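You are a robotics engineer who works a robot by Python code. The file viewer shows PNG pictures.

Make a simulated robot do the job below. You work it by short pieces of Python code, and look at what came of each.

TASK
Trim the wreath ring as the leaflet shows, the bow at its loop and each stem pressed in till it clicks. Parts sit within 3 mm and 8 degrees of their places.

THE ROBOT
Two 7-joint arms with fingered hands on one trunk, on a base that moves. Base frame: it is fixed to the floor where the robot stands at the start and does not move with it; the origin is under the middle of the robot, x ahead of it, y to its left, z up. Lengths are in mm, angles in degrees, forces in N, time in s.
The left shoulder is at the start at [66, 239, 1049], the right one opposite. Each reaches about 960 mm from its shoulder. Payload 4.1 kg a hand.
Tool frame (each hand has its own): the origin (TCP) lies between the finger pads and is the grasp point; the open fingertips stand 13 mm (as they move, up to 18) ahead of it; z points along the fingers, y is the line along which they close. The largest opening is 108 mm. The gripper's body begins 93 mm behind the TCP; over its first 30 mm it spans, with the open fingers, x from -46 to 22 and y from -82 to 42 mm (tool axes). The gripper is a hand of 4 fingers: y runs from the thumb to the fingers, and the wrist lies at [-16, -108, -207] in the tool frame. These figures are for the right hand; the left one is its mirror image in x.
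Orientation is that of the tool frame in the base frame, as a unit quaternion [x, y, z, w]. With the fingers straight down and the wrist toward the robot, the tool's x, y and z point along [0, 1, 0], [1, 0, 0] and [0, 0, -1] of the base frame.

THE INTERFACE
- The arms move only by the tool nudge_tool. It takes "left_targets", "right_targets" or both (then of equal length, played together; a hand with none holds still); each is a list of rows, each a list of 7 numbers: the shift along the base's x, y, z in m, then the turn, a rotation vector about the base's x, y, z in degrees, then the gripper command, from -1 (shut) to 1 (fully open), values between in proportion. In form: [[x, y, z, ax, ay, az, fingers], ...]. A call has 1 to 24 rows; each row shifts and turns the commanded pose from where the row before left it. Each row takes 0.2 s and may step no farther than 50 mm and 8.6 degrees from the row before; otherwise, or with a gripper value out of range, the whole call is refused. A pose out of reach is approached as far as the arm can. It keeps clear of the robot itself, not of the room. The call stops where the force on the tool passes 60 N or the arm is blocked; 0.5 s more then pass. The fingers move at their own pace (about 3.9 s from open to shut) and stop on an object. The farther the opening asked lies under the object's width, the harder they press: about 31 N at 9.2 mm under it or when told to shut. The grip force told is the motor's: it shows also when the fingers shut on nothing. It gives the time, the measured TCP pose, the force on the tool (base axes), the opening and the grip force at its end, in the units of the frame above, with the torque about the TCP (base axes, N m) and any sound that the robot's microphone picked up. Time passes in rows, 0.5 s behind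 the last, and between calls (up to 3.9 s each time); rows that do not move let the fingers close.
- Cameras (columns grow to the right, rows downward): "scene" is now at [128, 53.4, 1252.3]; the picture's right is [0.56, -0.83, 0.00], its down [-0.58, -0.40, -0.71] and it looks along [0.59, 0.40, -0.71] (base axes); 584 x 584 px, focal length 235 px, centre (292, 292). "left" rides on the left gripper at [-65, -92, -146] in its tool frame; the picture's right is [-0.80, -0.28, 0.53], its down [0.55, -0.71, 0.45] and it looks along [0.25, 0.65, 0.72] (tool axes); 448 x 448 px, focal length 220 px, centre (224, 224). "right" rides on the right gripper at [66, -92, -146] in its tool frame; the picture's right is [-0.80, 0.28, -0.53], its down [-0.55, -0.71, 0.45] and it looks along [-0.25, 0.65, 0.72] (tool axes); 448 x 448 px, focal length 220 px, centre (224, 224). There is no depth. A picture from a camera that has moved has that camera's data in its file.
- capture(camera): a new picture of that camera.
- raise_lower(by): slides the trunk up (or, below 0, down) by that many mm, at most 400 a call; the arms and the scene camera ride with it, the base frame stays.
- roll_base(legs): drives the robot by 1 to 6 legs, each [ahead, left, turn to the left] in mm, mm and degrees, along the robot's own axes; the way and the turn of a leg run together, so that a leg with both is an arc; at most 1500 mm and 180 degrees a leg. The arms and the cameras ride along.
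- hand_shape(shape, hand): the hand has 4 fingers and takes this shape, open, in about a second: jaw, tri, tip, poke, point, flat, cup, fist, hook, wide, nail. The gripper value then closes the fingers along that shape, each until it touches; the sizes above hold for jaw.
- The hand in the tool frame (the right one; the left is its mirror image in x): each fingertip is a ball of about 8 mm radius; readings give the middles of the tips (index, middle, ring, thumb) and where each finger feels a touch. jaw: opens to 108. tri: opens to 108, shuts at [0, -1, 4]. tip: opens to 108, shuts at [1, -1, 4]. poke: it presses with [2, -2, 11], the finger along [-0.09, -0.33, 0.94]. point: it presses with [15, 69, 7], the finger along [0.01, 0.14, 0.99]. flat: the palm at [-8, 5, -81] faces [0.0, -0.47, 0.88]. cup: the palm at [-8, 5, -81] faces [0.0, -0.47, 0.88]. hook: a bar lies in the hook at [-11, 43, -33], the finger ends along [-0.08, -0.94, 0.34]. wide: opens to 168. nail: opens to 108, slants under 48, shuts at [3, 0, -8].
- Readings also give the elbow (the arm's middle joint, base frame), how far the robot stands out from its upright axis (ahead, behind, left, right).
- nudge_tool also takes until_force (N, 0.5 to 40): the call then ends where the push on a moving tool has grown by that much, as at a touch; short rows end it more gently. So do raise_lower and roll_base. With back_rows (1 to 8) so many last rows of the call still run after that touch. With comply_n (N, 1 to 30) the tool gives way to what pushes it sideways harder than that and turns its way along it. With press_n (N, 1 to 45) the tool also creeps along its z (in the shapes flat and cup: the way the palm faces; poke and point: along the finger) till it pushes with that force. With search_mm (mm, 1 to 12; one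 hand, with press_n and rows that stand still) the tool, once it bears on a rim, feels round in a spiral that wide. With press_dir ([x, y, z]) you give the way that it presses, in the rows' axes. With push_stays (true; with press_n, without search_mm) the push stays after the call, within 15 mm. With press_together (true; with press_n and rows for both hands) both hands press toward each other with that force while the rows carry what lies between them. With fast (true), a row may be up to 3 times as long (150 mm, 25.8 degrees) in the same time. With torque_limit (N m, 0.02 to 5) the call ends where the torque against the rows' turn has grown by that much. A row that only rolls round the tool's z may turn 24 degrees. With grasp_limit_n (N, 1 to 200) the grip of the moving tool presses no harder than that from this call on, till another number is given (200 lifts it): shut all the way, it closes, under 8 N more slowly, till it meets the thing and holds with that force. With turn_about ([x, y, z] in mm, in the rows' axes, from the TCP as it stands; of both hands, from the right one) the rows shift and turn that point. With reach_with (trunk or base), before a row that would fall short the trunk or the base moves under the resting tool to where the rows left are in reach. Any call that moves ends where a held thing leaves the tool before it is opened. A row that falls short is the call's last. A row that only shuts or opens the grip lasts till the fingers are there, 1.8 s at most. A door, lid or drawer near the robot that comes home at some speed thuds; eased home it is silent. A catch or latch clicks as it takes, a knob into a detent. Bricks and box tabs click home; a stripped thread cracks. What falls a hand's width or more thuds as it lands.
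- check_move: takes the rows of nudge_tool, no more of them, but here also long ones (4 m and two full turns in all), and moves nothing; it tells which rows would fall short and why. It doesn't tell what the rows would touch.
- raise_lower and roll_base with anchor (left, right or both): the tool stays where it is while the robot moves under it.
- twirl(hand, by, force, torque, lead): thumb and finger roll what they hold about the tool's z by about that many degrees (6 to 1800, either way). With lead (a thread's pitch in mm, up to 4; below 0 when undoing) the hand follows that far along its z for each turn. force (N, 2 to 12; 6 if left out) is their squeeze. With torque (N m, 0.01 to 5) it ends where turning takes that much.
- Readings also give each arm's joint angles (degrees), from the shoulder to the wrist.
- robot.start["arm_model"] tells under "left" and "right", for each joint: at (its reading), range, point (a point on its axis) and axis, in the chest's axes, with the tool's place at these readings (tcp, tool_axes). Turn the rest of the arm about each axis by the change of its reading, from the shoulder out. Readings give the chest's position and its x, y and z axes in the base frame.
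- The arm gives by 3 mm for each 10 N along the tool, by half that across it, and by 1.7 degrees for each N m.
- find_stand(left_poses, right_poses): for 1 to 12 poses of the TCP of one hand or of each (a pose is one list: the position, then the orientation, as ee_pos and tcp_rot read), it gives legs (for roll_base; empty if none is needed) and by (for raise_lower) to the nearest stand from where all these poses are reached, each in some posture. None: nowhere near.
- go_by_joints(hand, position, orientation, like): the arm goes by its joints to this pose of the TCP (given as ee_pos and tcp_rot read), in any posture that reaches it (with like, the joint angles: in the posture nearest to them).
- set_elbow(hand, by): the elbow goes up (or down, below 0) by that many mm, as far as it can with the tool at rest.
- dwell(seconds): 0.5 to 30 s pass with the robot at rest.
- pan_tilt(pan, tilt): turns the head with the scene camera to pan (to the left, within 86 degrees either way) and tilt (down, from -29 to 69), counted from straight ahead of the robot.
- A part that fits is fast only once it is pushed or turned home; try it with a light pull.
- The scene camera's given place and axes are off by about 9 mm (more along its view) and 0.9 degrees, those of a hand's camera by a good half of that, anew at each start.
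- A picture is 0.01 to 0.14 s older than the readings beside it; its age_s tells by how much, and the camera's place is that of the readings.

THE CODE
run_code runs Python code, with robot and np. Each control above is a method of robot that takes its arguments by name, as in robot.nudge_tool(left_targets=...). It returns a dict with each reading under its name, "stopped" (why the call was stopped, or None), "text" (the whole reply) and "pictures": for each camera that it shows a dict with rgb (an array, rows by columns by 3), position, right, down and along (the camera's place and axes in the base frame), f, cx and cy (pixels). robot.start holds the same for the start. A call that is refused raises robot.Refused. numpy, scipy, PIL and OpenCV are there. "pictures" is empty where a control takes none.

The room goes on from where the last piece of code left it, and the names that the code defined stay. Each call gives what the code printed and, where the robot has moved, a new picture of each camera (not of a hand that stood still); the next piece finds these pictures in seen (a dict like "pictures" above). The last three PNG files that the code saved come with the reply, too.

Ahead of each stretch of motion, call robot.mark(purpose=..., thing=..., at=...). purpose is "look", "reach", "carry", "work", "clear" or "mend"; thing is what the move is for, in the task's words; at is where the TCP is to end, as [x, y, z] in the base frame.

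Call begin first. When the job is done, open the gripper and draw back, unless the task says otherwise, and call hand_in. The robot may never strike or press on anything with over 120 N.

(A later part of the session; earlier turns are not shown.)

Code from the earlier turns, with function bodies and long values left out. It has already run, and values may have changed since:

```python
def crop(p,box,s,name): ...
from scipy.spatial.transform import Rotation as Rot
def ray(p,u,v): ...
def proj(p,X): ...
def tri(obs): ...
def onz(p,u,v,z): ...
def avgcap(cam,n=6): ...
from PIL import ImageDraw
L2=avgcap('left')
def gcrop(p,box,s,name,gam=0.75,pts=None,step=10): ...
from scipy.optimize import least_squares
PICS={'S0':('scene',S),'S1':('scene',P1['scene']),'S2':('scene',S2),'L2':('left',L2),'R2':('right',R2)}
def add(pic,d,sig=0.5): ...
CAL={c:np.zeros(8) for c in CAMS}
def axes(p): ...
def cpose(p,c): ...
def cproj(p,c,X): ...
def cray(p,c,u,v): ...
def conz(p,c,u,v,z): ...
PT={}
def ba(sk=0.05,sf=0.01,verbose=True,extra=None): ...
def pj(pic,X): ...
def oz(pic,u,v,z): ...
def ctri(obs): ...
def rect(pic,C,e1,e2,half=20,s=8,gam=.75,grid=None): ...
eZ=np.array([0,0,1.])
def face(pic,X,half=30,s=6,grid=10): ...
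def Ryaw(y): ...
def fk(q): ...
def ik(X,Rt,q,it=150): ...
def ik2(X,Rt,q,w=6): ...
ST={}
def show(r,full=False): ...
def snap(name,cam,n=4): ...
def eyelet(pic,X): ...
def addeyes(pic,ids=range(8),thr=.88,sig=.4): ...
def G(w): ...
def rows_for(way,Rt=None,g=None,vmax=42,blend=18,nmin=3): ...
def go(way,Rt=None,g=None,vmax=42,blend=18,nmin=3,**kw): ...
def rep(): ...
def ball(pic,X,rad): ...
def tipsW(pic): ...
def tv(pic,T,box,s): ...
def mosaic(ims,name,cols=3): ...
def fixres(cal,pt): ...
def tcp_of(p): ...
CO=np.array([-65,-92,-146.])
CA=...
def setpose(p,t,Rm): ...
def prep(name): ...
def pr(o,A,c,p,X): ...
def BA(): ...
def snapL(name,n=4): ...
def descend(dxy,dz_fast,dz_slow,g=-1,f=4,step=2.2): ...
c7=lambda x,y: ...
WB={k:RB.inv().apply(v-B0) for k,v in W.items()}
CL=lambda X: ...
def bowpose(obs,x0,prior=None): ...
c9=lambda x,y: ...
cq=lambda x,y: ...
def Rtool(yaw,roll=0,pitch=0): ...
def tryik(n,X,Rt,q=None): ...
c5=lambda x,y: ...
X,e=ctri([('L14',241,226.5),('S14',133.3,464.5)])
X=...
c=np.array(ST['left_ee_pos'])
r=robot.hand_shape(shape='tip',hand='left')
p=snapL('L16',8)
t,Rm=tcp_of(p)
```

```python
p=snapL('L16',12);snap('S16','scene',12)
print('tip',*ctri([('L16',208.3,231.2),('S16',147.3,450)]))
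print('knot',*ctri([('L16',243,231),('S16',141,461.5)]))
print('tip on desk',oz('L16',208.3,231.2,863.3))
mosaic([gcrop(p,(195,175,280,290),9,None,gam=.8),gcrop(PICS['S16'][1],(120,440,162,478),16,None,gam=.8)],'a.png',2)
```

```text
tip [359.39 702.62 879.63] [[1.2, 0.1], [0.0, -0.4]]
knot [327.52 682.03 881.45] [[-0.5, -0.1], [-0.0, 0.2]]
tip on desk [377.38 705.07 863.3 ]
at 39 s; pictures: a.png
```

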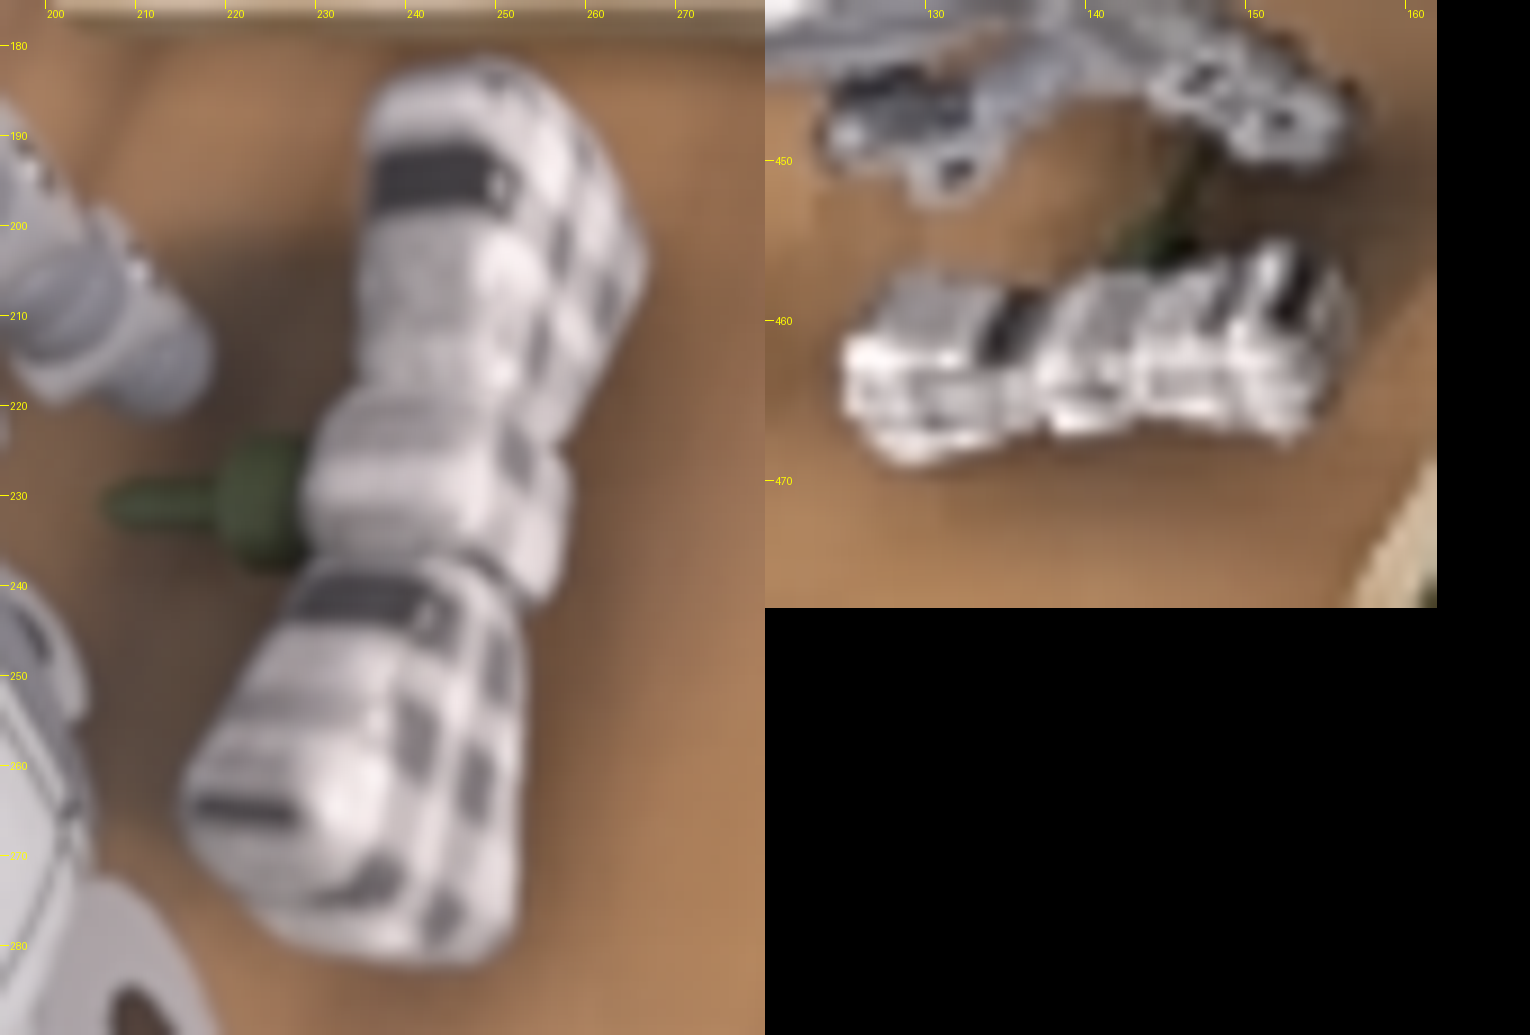

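```python
WB['c']=np.array([0,0,-21.]);WB['tip']=np.array([0,0,15.]);WB['sh']=np.zeros(3);WB['eR']=np.array([-38,0,-21.]);WB['eL']=np.array([38,0,-21.])
def Rside(yaw,tilt): return Ryaw(yaw)*Rot.from_euler('x',-tilt,degrees=True)
def fitside(obs,x0):
    def res(x):
        Rm=Rside(x[3],x[4]);return np.concatenate([(pj(pic,x[:3]+Rm.apply(WB[k]-WB['c']))-uv)/s for pic,k,uv,s in obs])
    s=least_squares(res,x0);print(s.x,s.fun);return s.x
ob=[('L16','tip',(207.5,231.2),.7),('L16','sh',(221.5,231),1),('L16','c',(243.5,230),1.5),('L16','w1',(252,226),1),('L16','w2',(255,215),1),('L16','w3',(257.5,203),1),('L16','w6',(259.5,192),1),('L16','w4',(262.5,209),1),('L16','eL',(233,269),2),('L16','eR',(251,197),2),('S16','c',(141.2,461.8),.5),('S16','eR',(152,461.2),.7),('S16','eL',(129.3,463),.7)]
xb=fitside(ob,[327,682,881,30,90])
Cw=xb[:3];yb=xb[3]
H0n=np.array([478,483,900.4])
for nm,yg,sg,yi in (('ch2 far',yb+90,-1,109),('ch2 turn',yb+90,-1,-71),('ch1',yb-90,1,-71)):
  for rg in (50,62):
    print(nm,rg)
    q=tryik('  grasp',Cw,Rtool(yg,sg*rg));q=tryik('  insert',H0n+[0,0,40],Rtool(yi,-sg*(90-rg)),q)
    seq=[(t+[0,0,60],Rm),(Cw+[0,0,70],Rtool(yg,sg*rg)),(Cw,Rtool(yg,sg*rg)),(Cw+[0,0,90],Rtool(yg,sg*rg)),((Cw+H0n)/2+[0,0,100],Rtool((yg+yi)/2,sg*(rg-45))),(H0n+[0,0,70],Rtool(yi,-sg*(90-rg))),(H0n+[0,0,22],Rtool(yi,-sg*(90-rg)))]
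    rows=[];a=(t,Rm)
    for b in seq: rows.append([*((b[0]-a[0])/1000),*(b[1]*a[1].inv()).as_rotvec(degrees=True),1]);a=b
    try: print('  ',robot.check_move(left_targets=[[float(v) for v in q] for q in rows])['text'].split('\n')[0][:400])
    except Exception as e: print(e)
```

```text
[327.98 682.4  880.74  34.39  94.36] [ 0.83 -0.88  0.06 -0.14 -0.81  0.87  0.29 -0.19  0.52 -0.44 -0.09  0.46 -0.73 -0.9   0.43  1.49 -0.19  2.72 -0.22 -1.31 -0.21 -0.35  2.77 -0.95 -1.65 -0.4 ]
ch2 far 50
  grasp [-21, 15, 31, 102, 154, 56, -54] err 0.2 m 10 wrist [ 250.  498. 1001.] elbow [ -49.  349. 1070.]
  insert [71, 0, 117, 71, 52, 74, -131] err 0.0 m 23 wrist [ 627.  420. 1109.] elbow [ 442.  189. 1282.]
   every row is in reach
ch2 far 62
  grasp [-24, 19, 21, 99, 140, 52, -28] err 0.1 m 24 wrist [232. 486. 964.] elbow [ -66.  370. 1084.]
  insert [76, -5, 121, 85, 60, 60, -132] err 0.1 m 18 wrist [ 592.  408. 1131.] elbow [ 442.  150. 1300.]
   every row is in reach
ch2 turn 50
  grasp [-21, 15, 31, 102, 154, 56, -54] err 0.2 m 10 wrist [ 250.  498. 1001.] elbow [ -49.  349. 1070.]
  insert [66, 9, 145, 107, 151, 112, -30] err 0.4 m 2 wrist [ 329.  546. 1109.] elbow [ 429.  252. 1250.]
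   every row is in reach
ch2 turn 62
  grasp [-24, 19, 21, 99, 140, 52, -28] err 0.1 m 24 wrist [232. 486. 964.] elbow [ -66.  370. 1084.]
  insert [68, 9, 141, 106, 141, 108, -21] err 0.2 m 6 wrist [ 365.  558. 1131.] elbow [ 437.  253. 1266.]
   every row is in reach
ch1 50
  grasp [-24, 28, 38, 89, 90, -56, -132] err 0.0 m 40 wrist [ 145.  688. 1026.] elbow [ -66.  431. 1114.]
  insert [43, 53, -57, 37, 126, -98, -76] err 0.3 m 17 wrist [ 580.  632. 1089.] elbow [ 323.  497. 1270.]
   every row is in reach
ch1 62
  grasp [-9, 79, -69, 87, 81, 55, -78] err 0.0 m 57 wrist [122. 673. 992.] elbow [  47.  610. 1322.]
  insert [45, 64, -95, 45, -23, 78, 78] err 0.1 m 37 wrist [ 548.  622. 1116.] elbow [ 285.  544. 1309.]
   every row is in reach
at 39 s; pictures: scene
```

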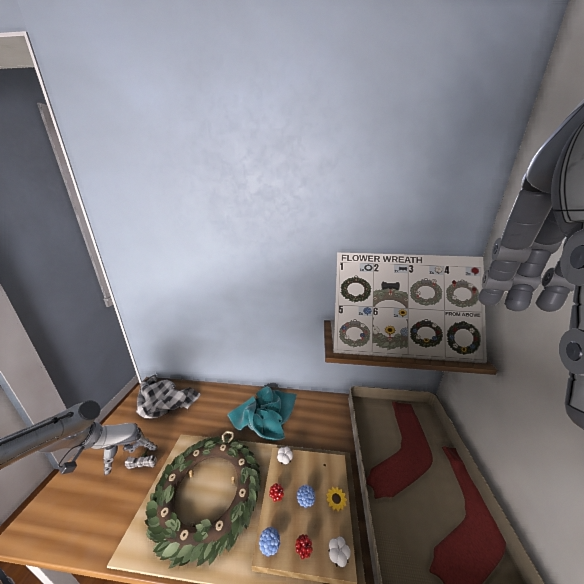

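```python
def path_rows(fn,g,vmax=40,wmax=8.0,nmin=3,ramp=.18):
    us=np.linspace(0,1,201);Ps=[];Rs=[]
    for u in us: a,b=fn(u);Ps.append(a);Rs.append(b)
    Ps=np.array(Ps);Rs=Rot.concatenate(Rs)
    cost=np.maximum(np.linalg.norm(np.diff(Ps,axis=0),axis=1)/vmax,np.degrees((Rs[1:]*Rs[:-1].inv()).magnitude())/wmax)+1e-9
    s=np.r_[0,np.cumsum(cost)];n=int(max(nmin,np.ceil(s[-1]/(1-ramp*.8))))
    tt=(np.arange(n)+.5)/n;v=np.minimum(1,.2+.8*np.minimum(tt,1-tt)/ramp);f=np.r_[0,np.cumsum(v)]/v.sum()
    uu=np.interp(f*s[-1],s,us);Q=[fn(u) for u in uu]
    return [[*map(float,(Q[i+1][0]-Q[i][0])/1000),*map(float,(Q[i+1][1]*Q[i][1].inv()).as_rotvec(degrees=True)),float(g(uu[i+1]) if callable(g) else g)] for i in range(n)]
def sm(u,a=0,b=1): x=np.clip((u-a)/(b-a),0,1);return x*x*(3-2*x)
def lin(u,a=0,b=1): return np.clip((u-a)/(b-a),0,1)
def play(rows,**kw):
    k=int(np.ceil(len(rows)/24));n=int(np.ceil(len(rows)/k))
    for i in range(k):
        part=rows[i*n:(i+1)*n];c=robot.check_move(left_targets=part)
        if not c['text'].startswith('every row'): print('NOT MOVED',c['text']);raise RuntimeError('reach')
        r=robot.nudge_tool(left_targets=part,**kw);show(r)
        if r['stopped']: break
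    return r
Rsk=Rot.from_euler('z',-3.7,degrees=True)
yg=34+90
Rg=Rtool(yg,-50)*Rsk;Tg=Cw-Rg.apply([2.5,0,4.5]);print(Tg)
c=np.array(ST['left_ee_pos']);end=Tg+[0,0,42]
def fn(u):
    a=lin(u,.12,1)
    pos=c+(end-c)*np.array([sm(u,.12,1),sm(u,.12,1),0])+eZ*(55*sm(u,0,.2)+(end[2]-c[2]-55)*sm(u,.7,1))
    return pos,Rtool(-20+(yg+20)*a,-50*a)*Rot.from_euler('z',-3.7*a,degrees=True)
rows=path_rows(fn,1,vmax=25,wmax=8.3,ramp=.1);print(len(rows))
robot.mark(purpose='mend',thing='bow',at=Tg.tolist())
r=play(rows)
p=snapL('L17',8);t,Rm=tcp_of(p);print(t,(Rm*Rg.inv()).as_rotvec(degrees=True));snap('S17','scene',8)
BP=[xb[:3]+Rside(xb[3],xb[4]).apply(WB[k]-WB['c']) for k in ('c','tip','sh','eL','eR')]
gcrop(p,(140,220,300,380),6,'a.png',gam=.8,pts=[pj('L17',x) for x in BP])
```

```text
[326.36 681.5  885.54]
22
t 44.0 stop None |  | ["left joints allow a turn about the tool's z of: [220.0, -130.0]"]
  pos [327.3 681.2 927.1] ypr [126.24   2.91 -49.8 ] F [0.2, -0.8, 0.4] M [0.03, 0.02, 0.02] w 105.2 gf 0.0
  tips [[-0.2, 61.1, 3.2], [10.2, -4.2, -51.0], [27.1, -6.8, -60.2], [6.9, -61.7, 1.7]] q [-16.1, 6.0, 26.6, 99.0, -38.1, -55.9, 132.9] chest [3.2, 1.5, 1417.9]
[327.08 681.17 927.58] [-0.11  0.05 -0.03]
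at 44 s; pictures: scene, left, a.png
```

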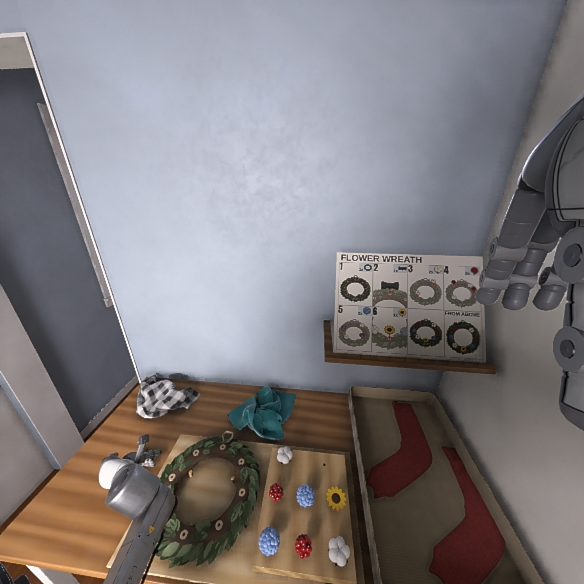

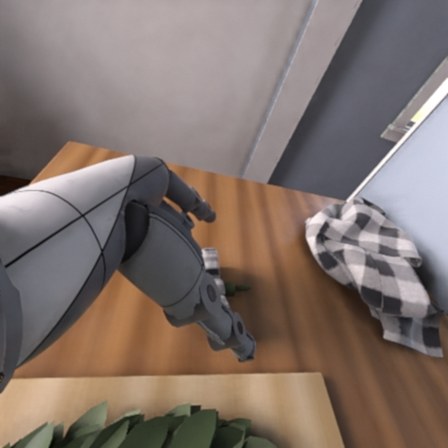

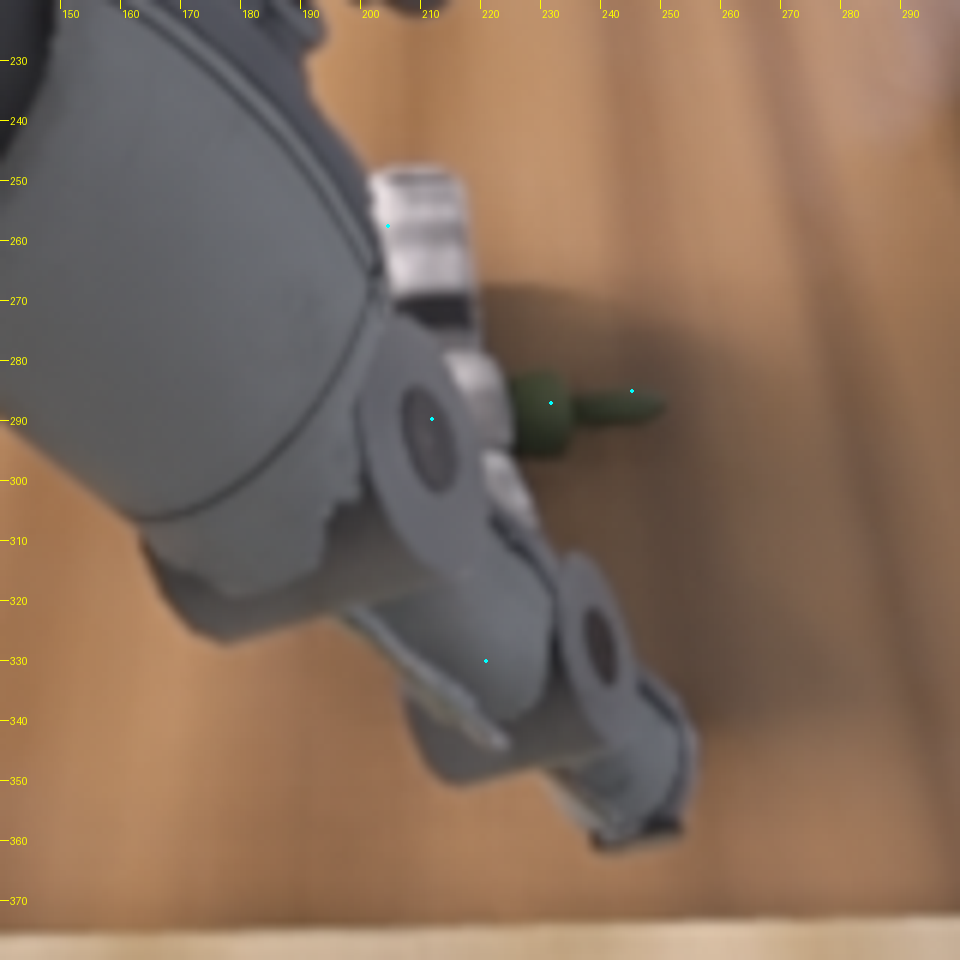

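```python
print(*ctri([('L16',206,231.2),('L17',251,287.5)]));print(*ctri([('L16',221.5,231),('L17',233.5,289)]))
def around(pic,X,h=12,s=14,gam=.8):
    u,v=pj(pic,X);box=(int(u)-h,int(v)-h,int(u)+h,int(v)+h);im=gcrop(PICS[pic][1],box,s,None,gam=gam,pts=[(u,v)],step=5)
    ImageDraw.Draw(im).text((40,im.height-14),'%s %.1f %.1f'%(pic,u,v),fill=(0,255,255));return im
mosaic([around(k,PT['bBL']) for k in ('L9','L10','L11','L14','L16','L17','L4','L8')]+[around(k,PT['kBL']) for k in ('L9','L10')]+[around('L8',PT['kBR']),around('L7',PT['kBR'])],'a.png',4)
```

```text
[364.45 705.53 879.13] [[-0.7, 0.0], [-0.5, 0.4]]
[347.73 694.58 879.78] [[-0.2, 0.0], [-0.1, 0.1]]
at 44 s; pictures: a.png
```

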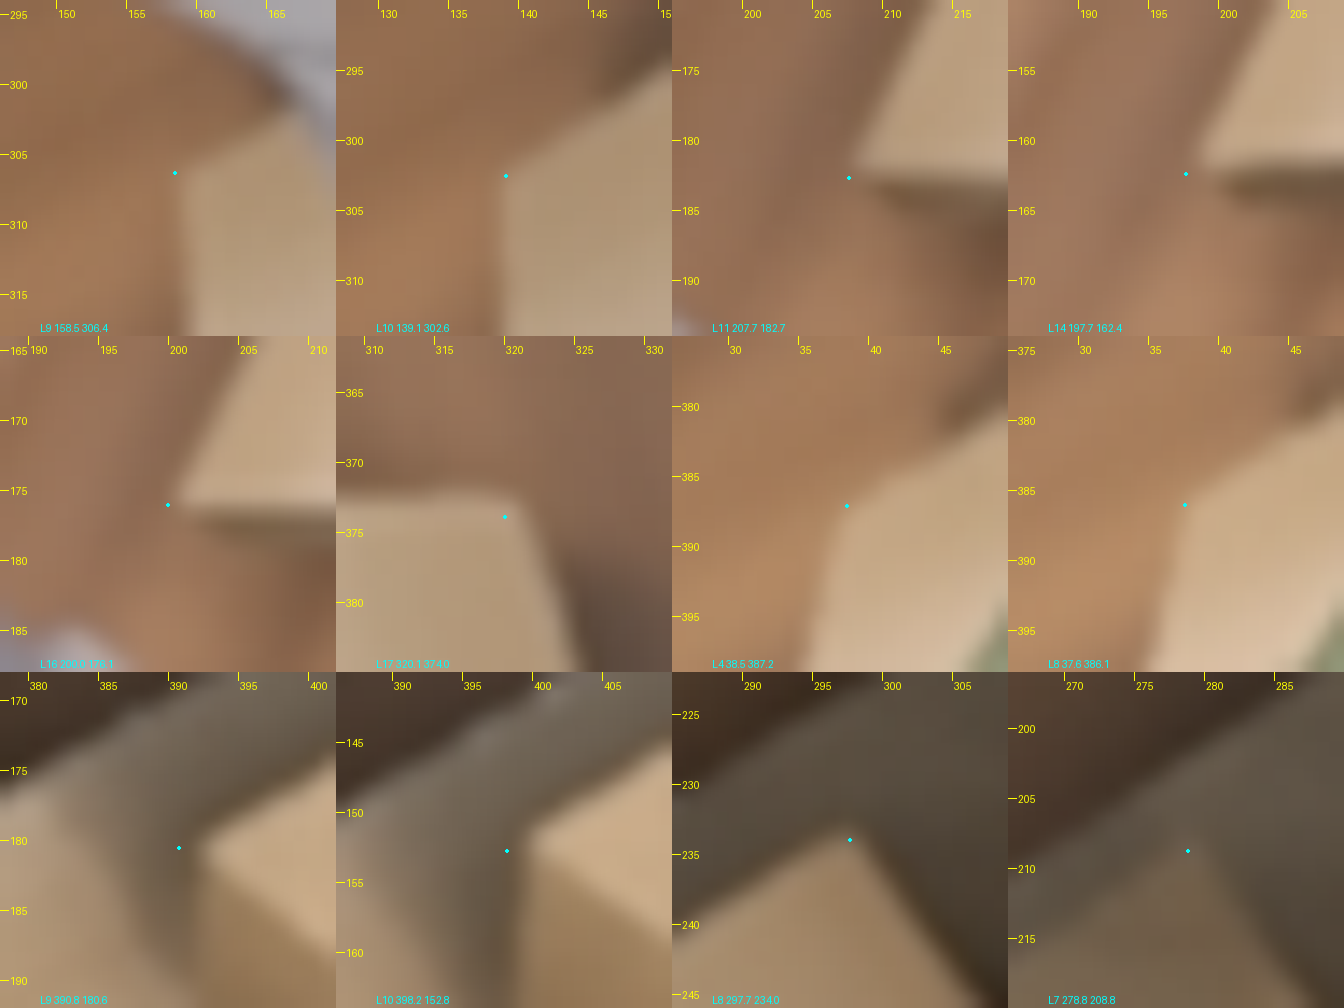

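```python
for k,uv in {'L9':(158.7,306.6),'L10':(138.7,302.2),'L11':(207.6,182.2),'L14':(198.3,161.9),'L16':(200.4,175.8),'L17':(321.2,372.4),'L4':(38.2,386.8),'L8':(37.5,386.2)}.items(): add(k,{'bBL':uv},.5)
add('L9',{'kBL':(392,180.7)},.5);add('L10',{'kBL':(399.1,152.4)},.5);add('L8',{'kBR':(298,232.9),'hbow':(263.1,287.5)},.5);add('L7',{'kBR':(279,208)},.6)
add('L16',{'xtip':(206,231.2),'xsh':(221.5,231)},.6);add('L17',{'xtip':(251,287.5),'xsh':(233.5,289)},.6)
BA();rep()
dv=PT['xtip']-PT['xsh'];print(np.linalg.norm(dv),np.degrees(np.arctan2(dv[1],dv[0])),np.degrees(np.arcsin(dv[2]/np.linalg.norm(dv))))
dpeg=np.array([np.cos(np.radians(33.7)),np.sin(np.radians(33.7)),0])
Cw=PT['xsh']-20.5*dpeg;Tg=Cw-Rg.apply([2.5,0,4.5]);print(Cw,Tg)
t=tcp_of(PICS['L17'][1])[0];c=np.array(ST['left_ee_pos'])
r=go([c+Tg-t],None,G(102),vmax=10)
p=snapL('L18',8);t,Rm=tcp_of(p);print(t,(Rm*Rg.inv()).as_rotvec(degrees=True))
dl=np.cross(eZ,dpeg)
gcrop(p,(170,190,330,370),6,'a.png',gam=.8,pts=[pj('L18',x) for x in (PT['xtip'],PT['xsh'],Cw,Cw+42*dl,Cw-42*dl,PT['bBL'])]+sum([ball('L18',x,8) for x in (t+Rm.apply(p['tips']))[[0,3]]],[]))
```

```text
cost 24.60907556275917
scene [ 8.56  0.24 15.52  0.56  0.51  0.05]
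left [-2.1   2.75 -3.05  0.11  0.3  -0.05]
right [-1.63  3.58 -3.44 -0.08 -0.01 -0.05]
H0 [468.55 488.98 900.51] []
H1 [470.15 409.06 900.65] []
H2 [414.65 351.16 900.72] []
H3 [334.34 349.44 900.63] []
H4 [276.36 405.08 900.61] []
H5 [275.06 485.69 900.61] []
H6 [331.   543.67 900.68] []
H7 [411.23 544.86 900.66] []
bBL [452.28 661.78 867.67] []
bBR [683.09 130.75 867.6 ] []
bFL [163.34 536.15 867.63] []
bFR [395.26   5.16 867.64] []
hbow [583.07 170.04 926.74] []
kBL [557.9  348.38 894.09] []
kBR [648.81 139.44 894.17] []
kFL [320.91 244.11 894.11] [('S0', [-0.3, -0.6])]
kFR [410.31  35.21 894.07] []
pberA [452.75 264.38 917.57] []
pberB [396.36 154.65 918.81] []
pbluA [482.77 192.26 920.06] []
pbluB [365.1  225.82 919.78] []
pbow [591.4  183.65 915.52] []
pcotA [542.77 291.96 920.91] []
pcotB [427.59  82.51 920.06] []
sun [514.66 121.06 924.61] []
w1 [597.3  181.76 925.38] []
w2 [600.3  170.31 925.3 ] []
w3 [604.94 160.34 925.03] []
w4 [593.49 155.22 925.85] []
w5 [598.59 143.51 924.54] []
xsh [347.95 694.5  879.21] []
xtip [364.65 705.45 878.57] []
19.983726216114704 33.257157525193875 -1.8443973425497133
[330.89 683.12 879.21] [329.27 682.22 884.02]
t 45.8 stop None |  | ["left joints allow a turn about the tool's z of: [360.0, -180.0]"]
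  pos [328.5 683.4 885.8] ypr [126.09   2.87 -49.88] F [0.0, 0.3, -0.4] M [0.0, 0.0, -0.03] w 103.9 gf 0.1
  tips [[-0.9, 57.3, 4.7], [10.2, -4.2, -51.0], [26.4, -8.4, -60.1], [6.9, -58.6, 3.2]] q [-16.5, 8.0, 23.8, 90.5, -41.7, -51.5, 141.8] chest [3.3, 1.5, 1418.0]
[328.55 683.73 884.77] [-0.16  0.03 -0.19]
at 46 s; pictures: scene, left, a.png
```

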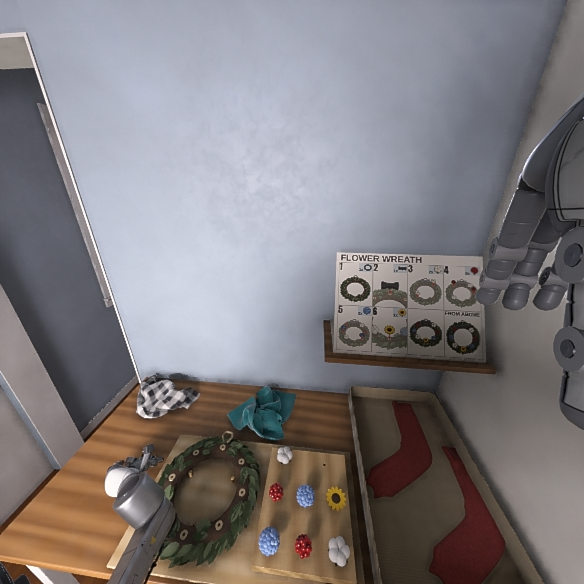

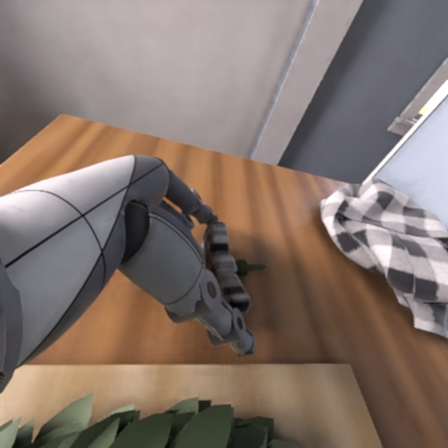

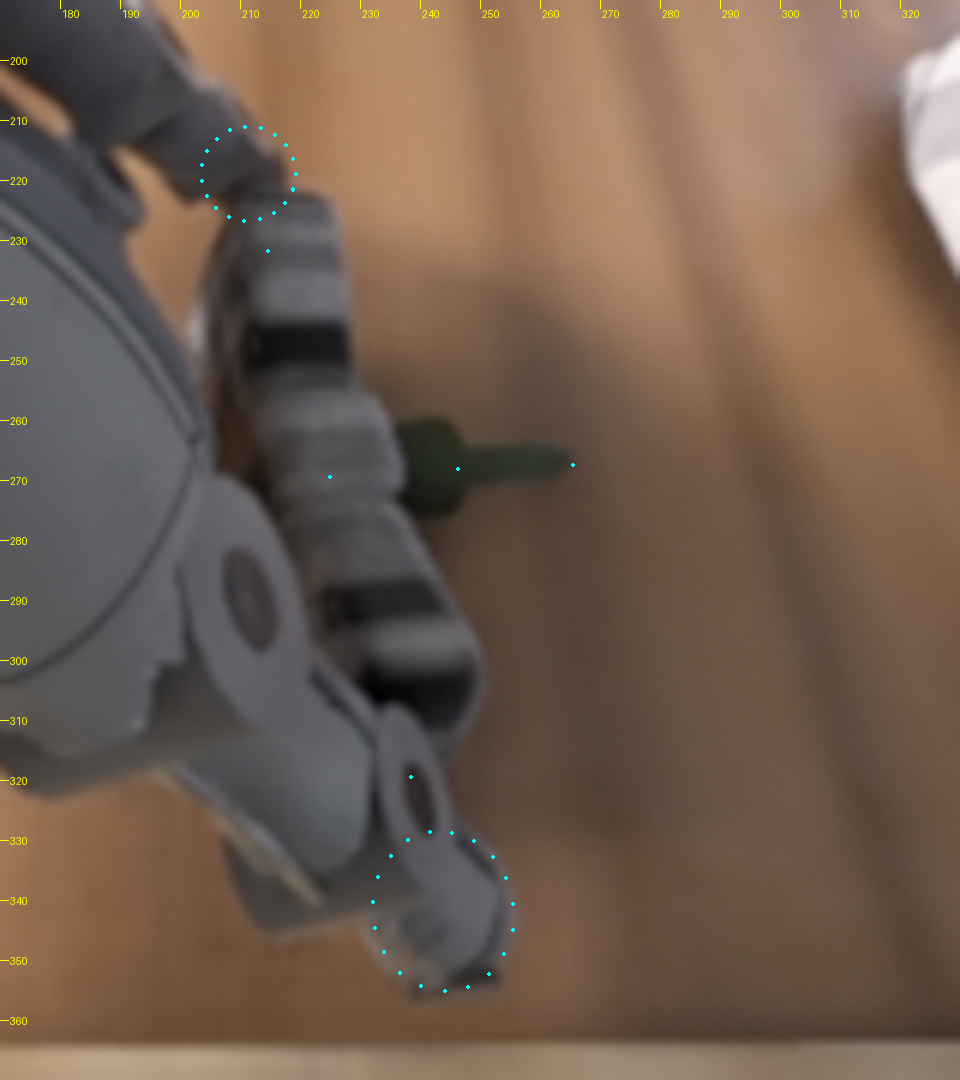

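```python
r=robot.nudge_tool(left_targets=[[.0015,-.0009,-.0012,0,0,0,G(96)],[0,0,0,0,0,0,-1],[0,0,0,0,0,0,-1],[0,0,0,0,0,0,-1]],grasp_limit_n=8);show(r)
p=snapL('L19',8);t,Rm=tcp_of(p);print(t)
gcrop(p,(170,190,330,370),6,'a.png',gam=.7,pts=[pj('L19',x) for x in (PT['xtip'],PT['xsh'],Cw,Cw+42*dl,Cw-42*dl,PT['bBL'])])
```

```text
t 47.5 stop None |  | ['left_mean force: [0.02, 0.04, 0.82]', 'left_touch: [[-2.5, 37.6, -10.8], -, -, [7.2, -47.0, 2.9]]', "left joints allow a turn about the tool's z of: [360.0, -180.0]"]
  pos [329.8 682.3 883.7] ypr [126.24   2.91 -49.8 ] F [-1.4, -0.9, 1.4] M [-0.03, -0.04, -0.01] w 102.3 gf 7.8
  tips [[-1.5, 48.4, 7.0], [10.2, -3.6, -60.4], [27.2, -5.9, -68.9], [6.8, -55.5, 2.9]] q [-16.3, 7.9, 23.8, 90.4, -41.8, -51.6, 141.9] chest [3.3, 1.4, 1418.0]
[329.77 682.21 883.99]
at 47 s; pictures: scene, a.png
```

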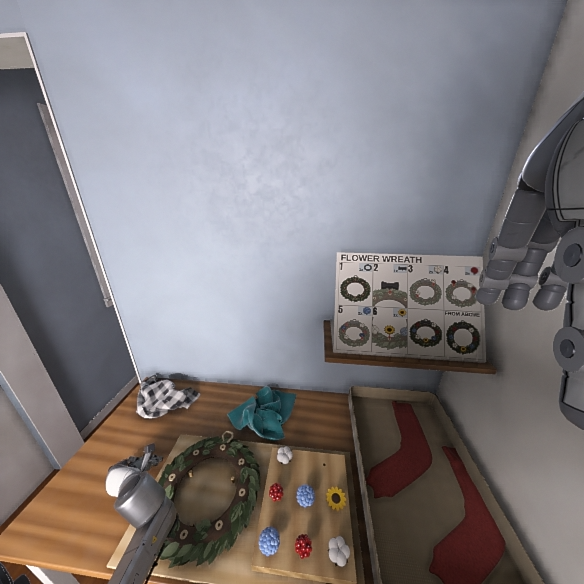

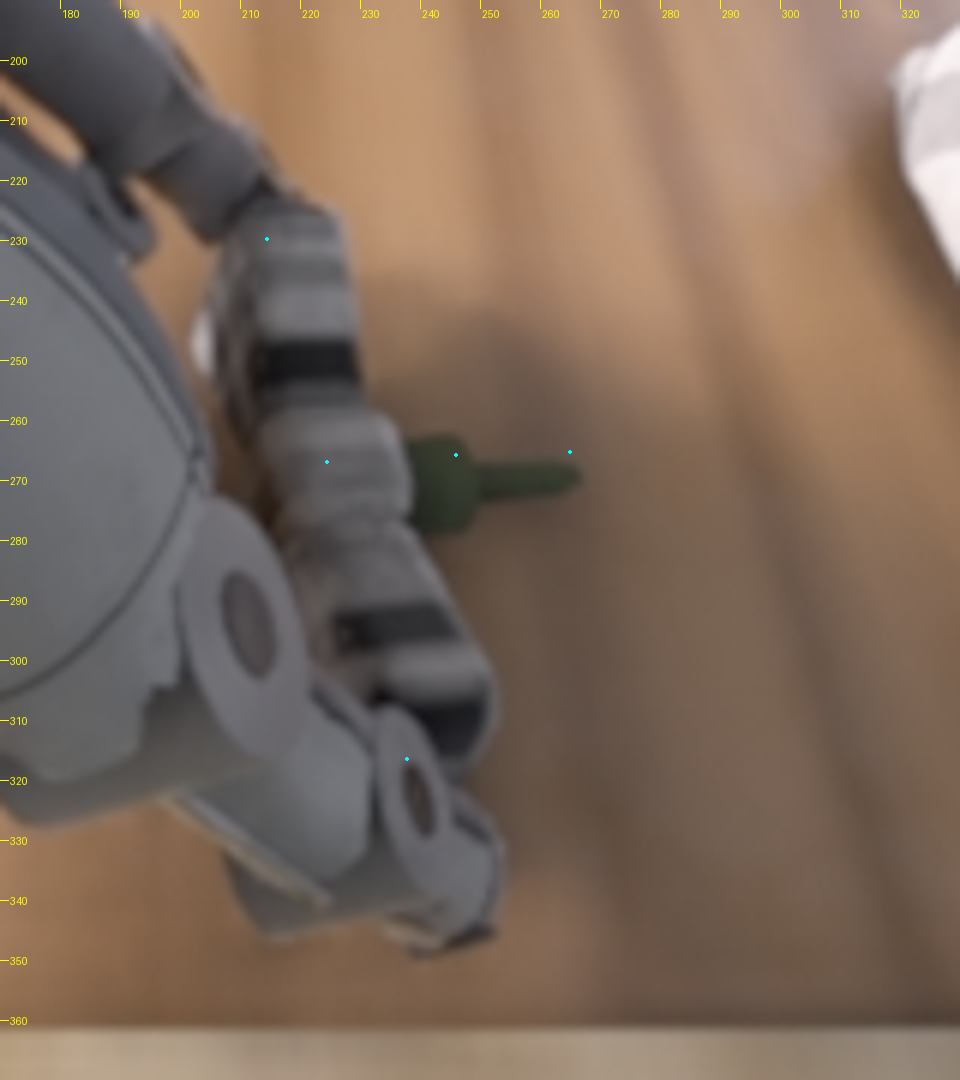

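```python
c=np.array(ST['left_ee_pos'])
r=go([c+[0,0,60]],None,-1,vmax=16)
p=snapL('L20',8);t,Rm=tcp_of(p);print(t)
mosaic([gcrop(PICS[k][1],(190,200,290,360),6,None,gam=.7) for k in ('L19','L20')],'a.png',2)
# ring pose after the shift, from the scene pictures with a free view
for k in ('S14','S16'):
    prep(k)
    for i in range(8):
        a=np.radians(19.3-45*i);X=np.array([378.6+104.9*np.cos(a),448.5+104.9*np.sin(a),900.6])
        e=eyelet(k,X);print(k,i,'%.2f'%e[0],e[1],e[1]-X)
```

```text
t 49.2 stop None |  | ['left_touch: [[-1.8, 36.9, -10.8], -, -, [7.1, -48.3, 4.8]]', "left joints allow a turn about the tool's z of: [220.0, -120.0]"]
  pos [330.1 681.5 943.2] ypr [126.34   2.95 -49.79] F [1.0, -0.7, 0.8] M [0.01, -0.02, 0.02] w 102.4 gf 7.6
  tips [[-1.5, 48.4, 7.0], [10.1, -2.3, -63.4], [27.4, -4.5, -71.0], [6.2, -54.0, 3.9]] q [-19.1, 12.0, 20.4, 101.5, -35.0, -61.6, 137.7] chest [3.2, 1.6, 1418.2]
[330.08 681.39 942.39]
S14 0 0.86 [476.   483.07 900.6 ] [-1.6 -0.1  0. ]
S14 1 0.92 [472.12 403.41 900.6 ] [-1.   0.4  0. ]
S14 2 0.94 [412.87 349.6  900.6 ] [-0.4  0.1  0. ]
S14 3 0.91 [332.61 353.38 900.6 ] [-0.5 -0.6  0. ]
S14 4 0.95 [279.1  413.33 900.6 ] [-0.5 -0.5  0. ]
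S14 5 0.93 [282.98 493.79 900.6 ] [-1.1 -0.2  0. ]
S14 6 0.92 [342.73 547.2  900.6 ] [-1.2 -0.3  0. ]
S14 7 0.93 [422.79 543.12 900.6 ] [-1.3  0.1  0. ]
S16 0 0.86 [476.1  483.07 900.6 ] [-1.5 -0.1  0. ]
S16 1 0.92 [472.12 403.51 900.6 ] [-1.   0.5  0. ]
S16 2 0.92 [412.87 349.7  900.6 ] [-0.4  0.2  0. ]
S16 3 0.93 [332.71 353.48 900.6 ] [-0.4 -0.5  0. ]
S16 4 0.96 [279.1  413.33 900.6 ] [-0.5 -0.5  0. ]
S16 5 0.92 [282.98 493.89 900.6 ] [-1.1 -0.1  0. ]
S16 6 0.92 [342.83 547.4  900.6 ] [-1.1 -0.1  0. ]
S16 7 0.92 [422.69 542.92 900.6 ] [-1.4 -0.1  0. ]
at 49 s; pictures: scene, left, a.png
```

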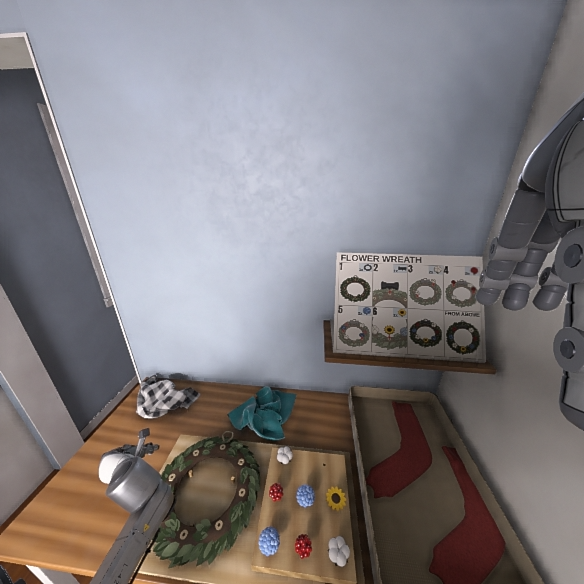

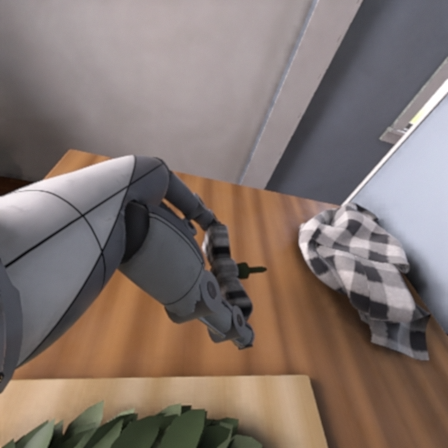

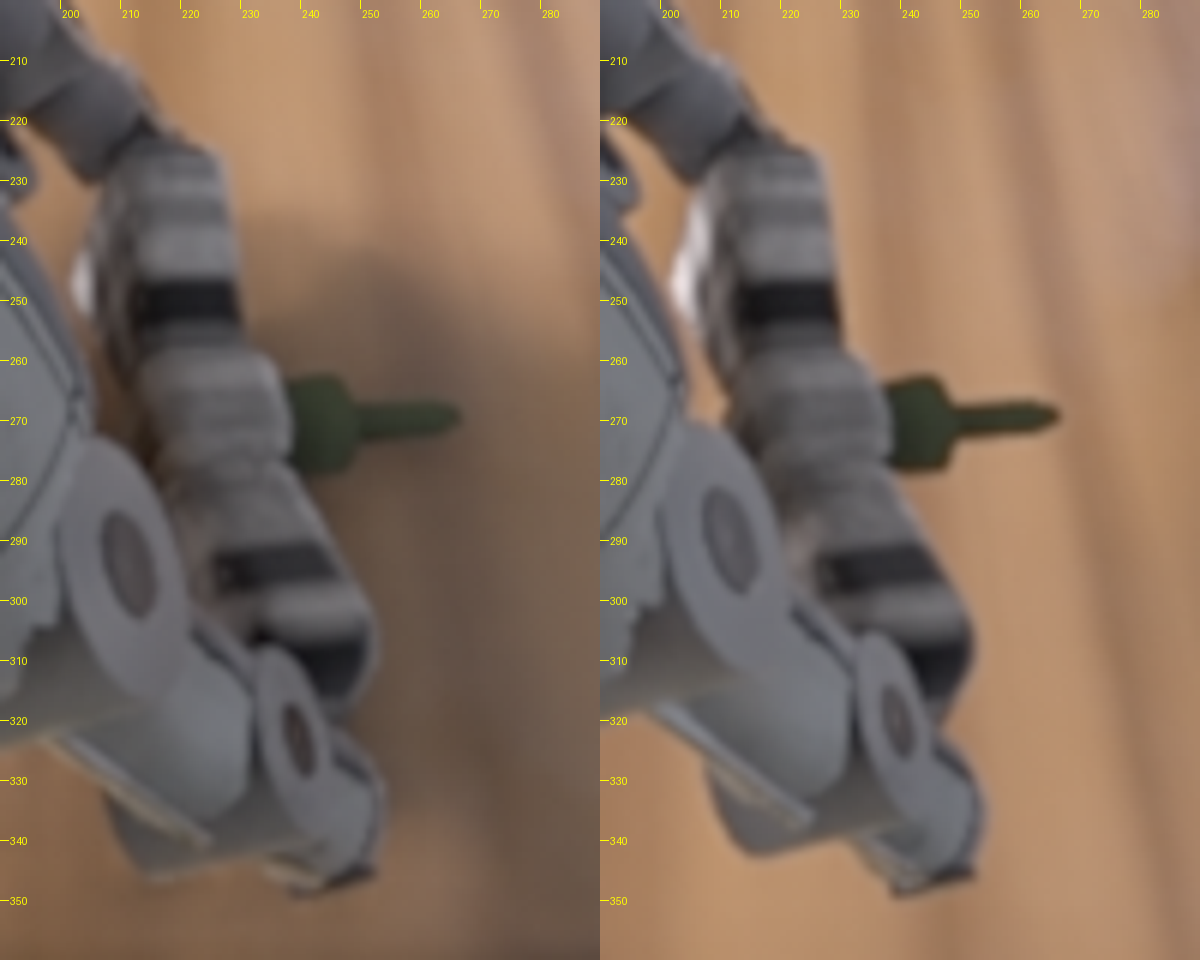

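```python
t19,R19=tcp_of(PICS['L19'][1])
tipT=R19.inv().apply(oz('L19',266.6,269.2,878.8)-t19);shT=R19.inv().apply(oz('L19',247.7,270.4,879.0)-t19)
print(tipT,shT,(tipT-shT)/np.linalg.norm(tipT-shT),R19.inv().apply(dpeg),R19.inv().apply(dl))
RING=np.array([378.4,448.4,19.45]);ZH=900.6;RR=104.9
def hole(i,ring=None):
    x,y,a=RING if ring is None else ring;a=np.radians(a-45*i);return np.array([x+RR*np.cos(a),y+RR*np.sin(a),ZH])
Ri=Rtool(RING[2]-90,40)*Rsk;print('peg dir',Ri.apply(R19.inv().apply(dpeg)),'long',Ri.apply(R19.inv().apply(dl)))
Ti=hole(0)+[0,0,15]-Ri.apply(tipT);print(Ti)
c=np.array(ST['left_ee_pos']);Rc=Rot.from_quat(ST['left_tcp_rot']);dR=Rc*Rg.inv()
def fn(u):
    pos=c+(Ti-t)*np.array([sm(u,0,.92),sm(u,0,.92),0])+eZ*((1000-c[2])*sm(u,0,.35)+(Ti[2]-t[2]+c[2]-1000)*sm(u,.65,1))
    a=lin(u,0,.95);return pos,Rtool(yg+(RING[2]-90-yg)*a,-50+90*a)*Rsk
rows=path_rows(fn,-1,vmax=25,wmax=10.6,ramp=.15);print(len(rows))
robot.mark(purpose='carry',thing='bow',at=(Ti-[0,0,33]).tolist())
r=play(rows,fast=True)
p=snapL('L21',8);t,Rm=tcp_of(p);print(t,(Rm*Ri.inv()).as_rotvec(degrees=True));snap('S21','scene',8)
def eyes(pic,ids=range(8)):
    out={}
    for i in ids:
        e=eyelet(pic,hole(i))
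        if e is not None and e[0]>.75: print(pic,'H',i,'%.2f'%e[0],(e[1]-hole(i))[:2],e[2]);out[i]=e
    return out
eyes('L21');print('tip',t+Rm.apply(tipT),'hole',hole(0))
mosaic([gcrop(p,(220,235,320,335),8,None,gam=.7,pts=[CL(tipT),CL(shT),pj('L21',hole(0))]),around('S21',hole(0)+[0,0,20],25,12)],'a.png',2)
```

```text
[-22.6   -5.85  35.22] [-10.23  -5.1   20.23] [-0.64 -0.04  0.77] [-0.64 -0.05  0.76] [-0.07  1.    0.  ]
peg dir [-0.  0. -1.] long [ 0.33 -0.94 -0.  ]
[473.98 477.51 957.32]
24
t 54.5 stop None |  | ['left_touch: [[-2.3, 37.2, -11.0], -, -, [7.5, -47.1, 2.5]]', "left joints allow a turn about the tool's z of: [230.0, -100.0]"]
  pos [474.2 478.8 959.2] ypr [-67.63  -2.61  39.79] F [-0.7, 0.3, -0.3] M [0.03, 0.01, 0.03] w 101.5 gf 8.2
  tips [[-1.5, 48.4, 7.0], [10.1, -2.3, -63.4], [27.4, -4.5, -71.0], [6.1, -53.1, 3.9]] q [-14.8, 73.3, -31.5, 103.3, -9.6, 4.8, 11.7] chest [2.9, 2.2, 1418.1]
[474.37 478.36 959.35] [-0.26  0.03  0.08]
L21 H 0 0.75 [-1.8  0.2] [283.35 267.29]
L21 H 2 0.85 [-0.1  0.7] [290.58 107.21]
L21 H 7 0.91 [-0.8 -0.2] [353.02 342.82]
tip [477.68 483.99 917.61] hole [477.31 483.33 900.6 ]
at 54 s; pictures: scene, left, a.png
```

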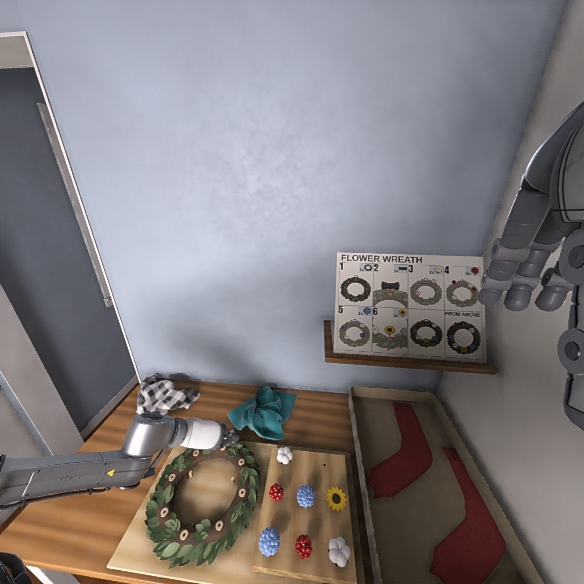

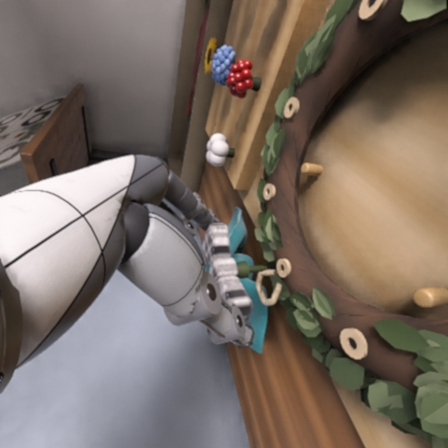

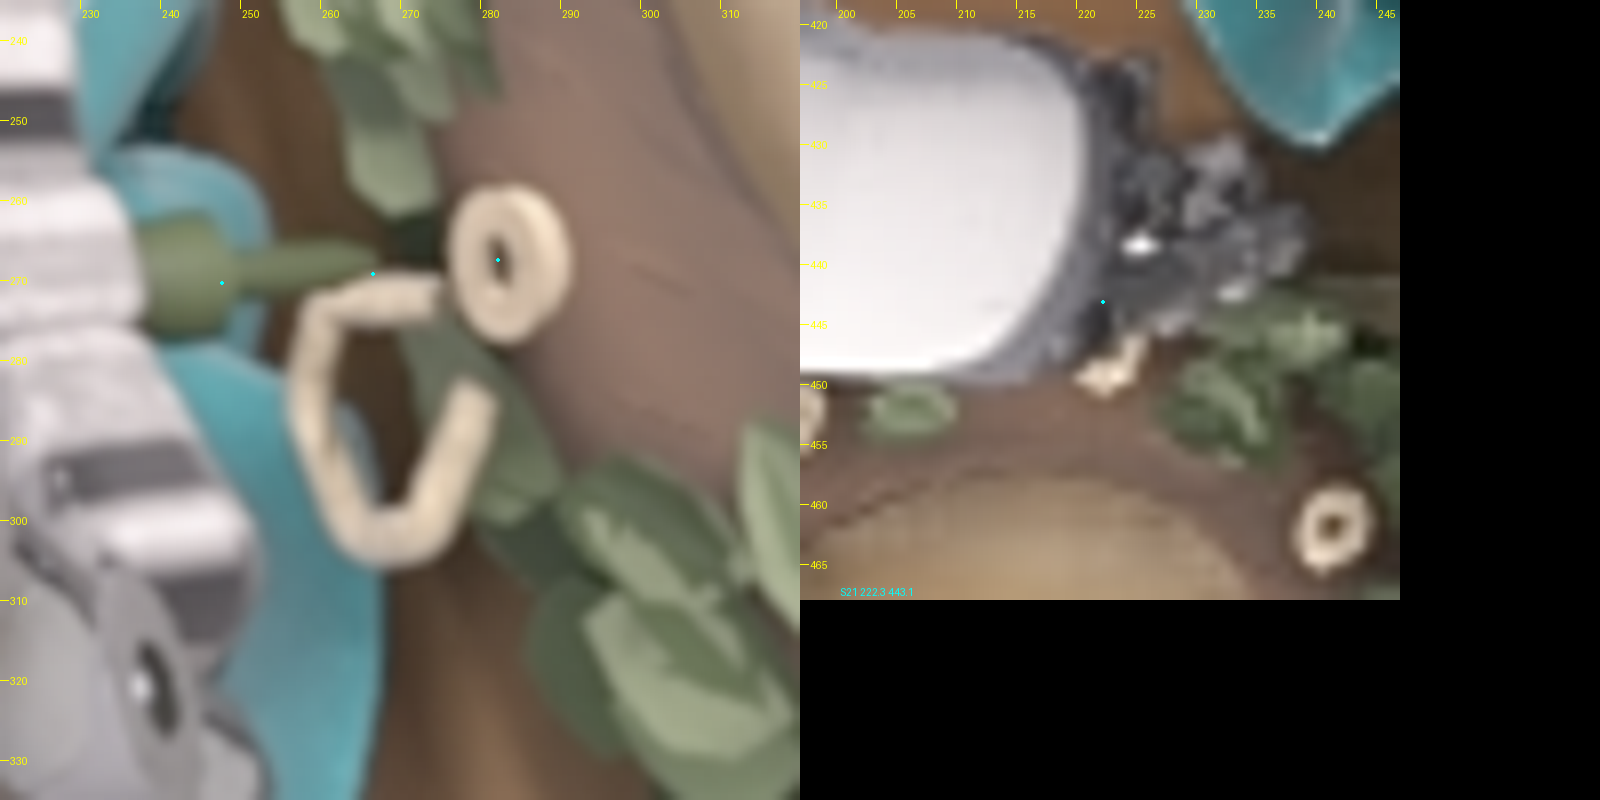

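```python
def toolray(u,v):
    c=CAL['left'];o=CO+CA@c[:3];A=CA@Rot.from_rotvec(np.radians(c[3:6])).as_matrix();d=A@np.array([(u-224)/L2['f'],(v-224)/L2['f'],1]);return o,d/np.linalg.norm(d)
def nearest(u,v,X): o,d=toolray(u,v);return o+d*((X-o)@d)
tipT2=nearest(267,267.7,tipT+[0,1.2,0]);print(tipT2)
Hh=oz('L21',282.4,267.5,ZH);tipW=t+Rm.apply(tipT2);print(Hh,tipW)
Hh=(Hh+hole(0))/2
c=np.array(ST['left_ee_pos'])
r=go([c+Hh+[0,0,1.5]-tipW],None,-1,vmax=5)
p=snapL('L22',8);t,Rm=tcp_of(p);print(t,(Rm*Ri.inv()).as_rotvec(degrees=True))
eyes('L22');print('tip',t+Rm.apply(tipT2),'hole',hole(0))
gcrop(p,(230,245,290,295),16,'a.png',gam=.8,pts=[CL(tipT2),pj('L22',hole(0))])
```

```text
[-23.51  -4.68  35.43]
[477.  483.4 900.6] [477.61 482.66 916.92]
t 56.0 stop None |  | ['left_touch: [[-2.6, 37.2, -11.7], -, -, [7.1, -47.3, 3.2]]', "left joints allow a turn about the tool's z of: [230.0, -100.0]"]
  pos [474.  477.6 942.4] ypr [-67.53  -2.65  39.78] F [-0.2, -0.9, -0.4] M [-0.02, 0.01, -0.02] w 101.2 gf 7.7
  tips [[-1.5, 48.4, 7.0], [10.1, -2.3, -63.4], [27.4, -4.5, -71.0], [6.0, -53.4, 3.4]] q [-14.1, 71.2, -32.4, 101.0, -10.0, 5.5, 10.4] chest [2.8, 2.1, 1418.1]
[473.97 477.97 942.03] [-0.3   0.05  0.17]
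L22 H 2 0.81 [-0.5  0.8] [274.94 103.22]
L22 H 7 0.88 [-1.5 -1.3] [332.3  346.79]
tip [477.18 482.25 899.59] hole [477.31 483.33 900.6 ]
at 56 s; pictures: scene, left, a.png
```

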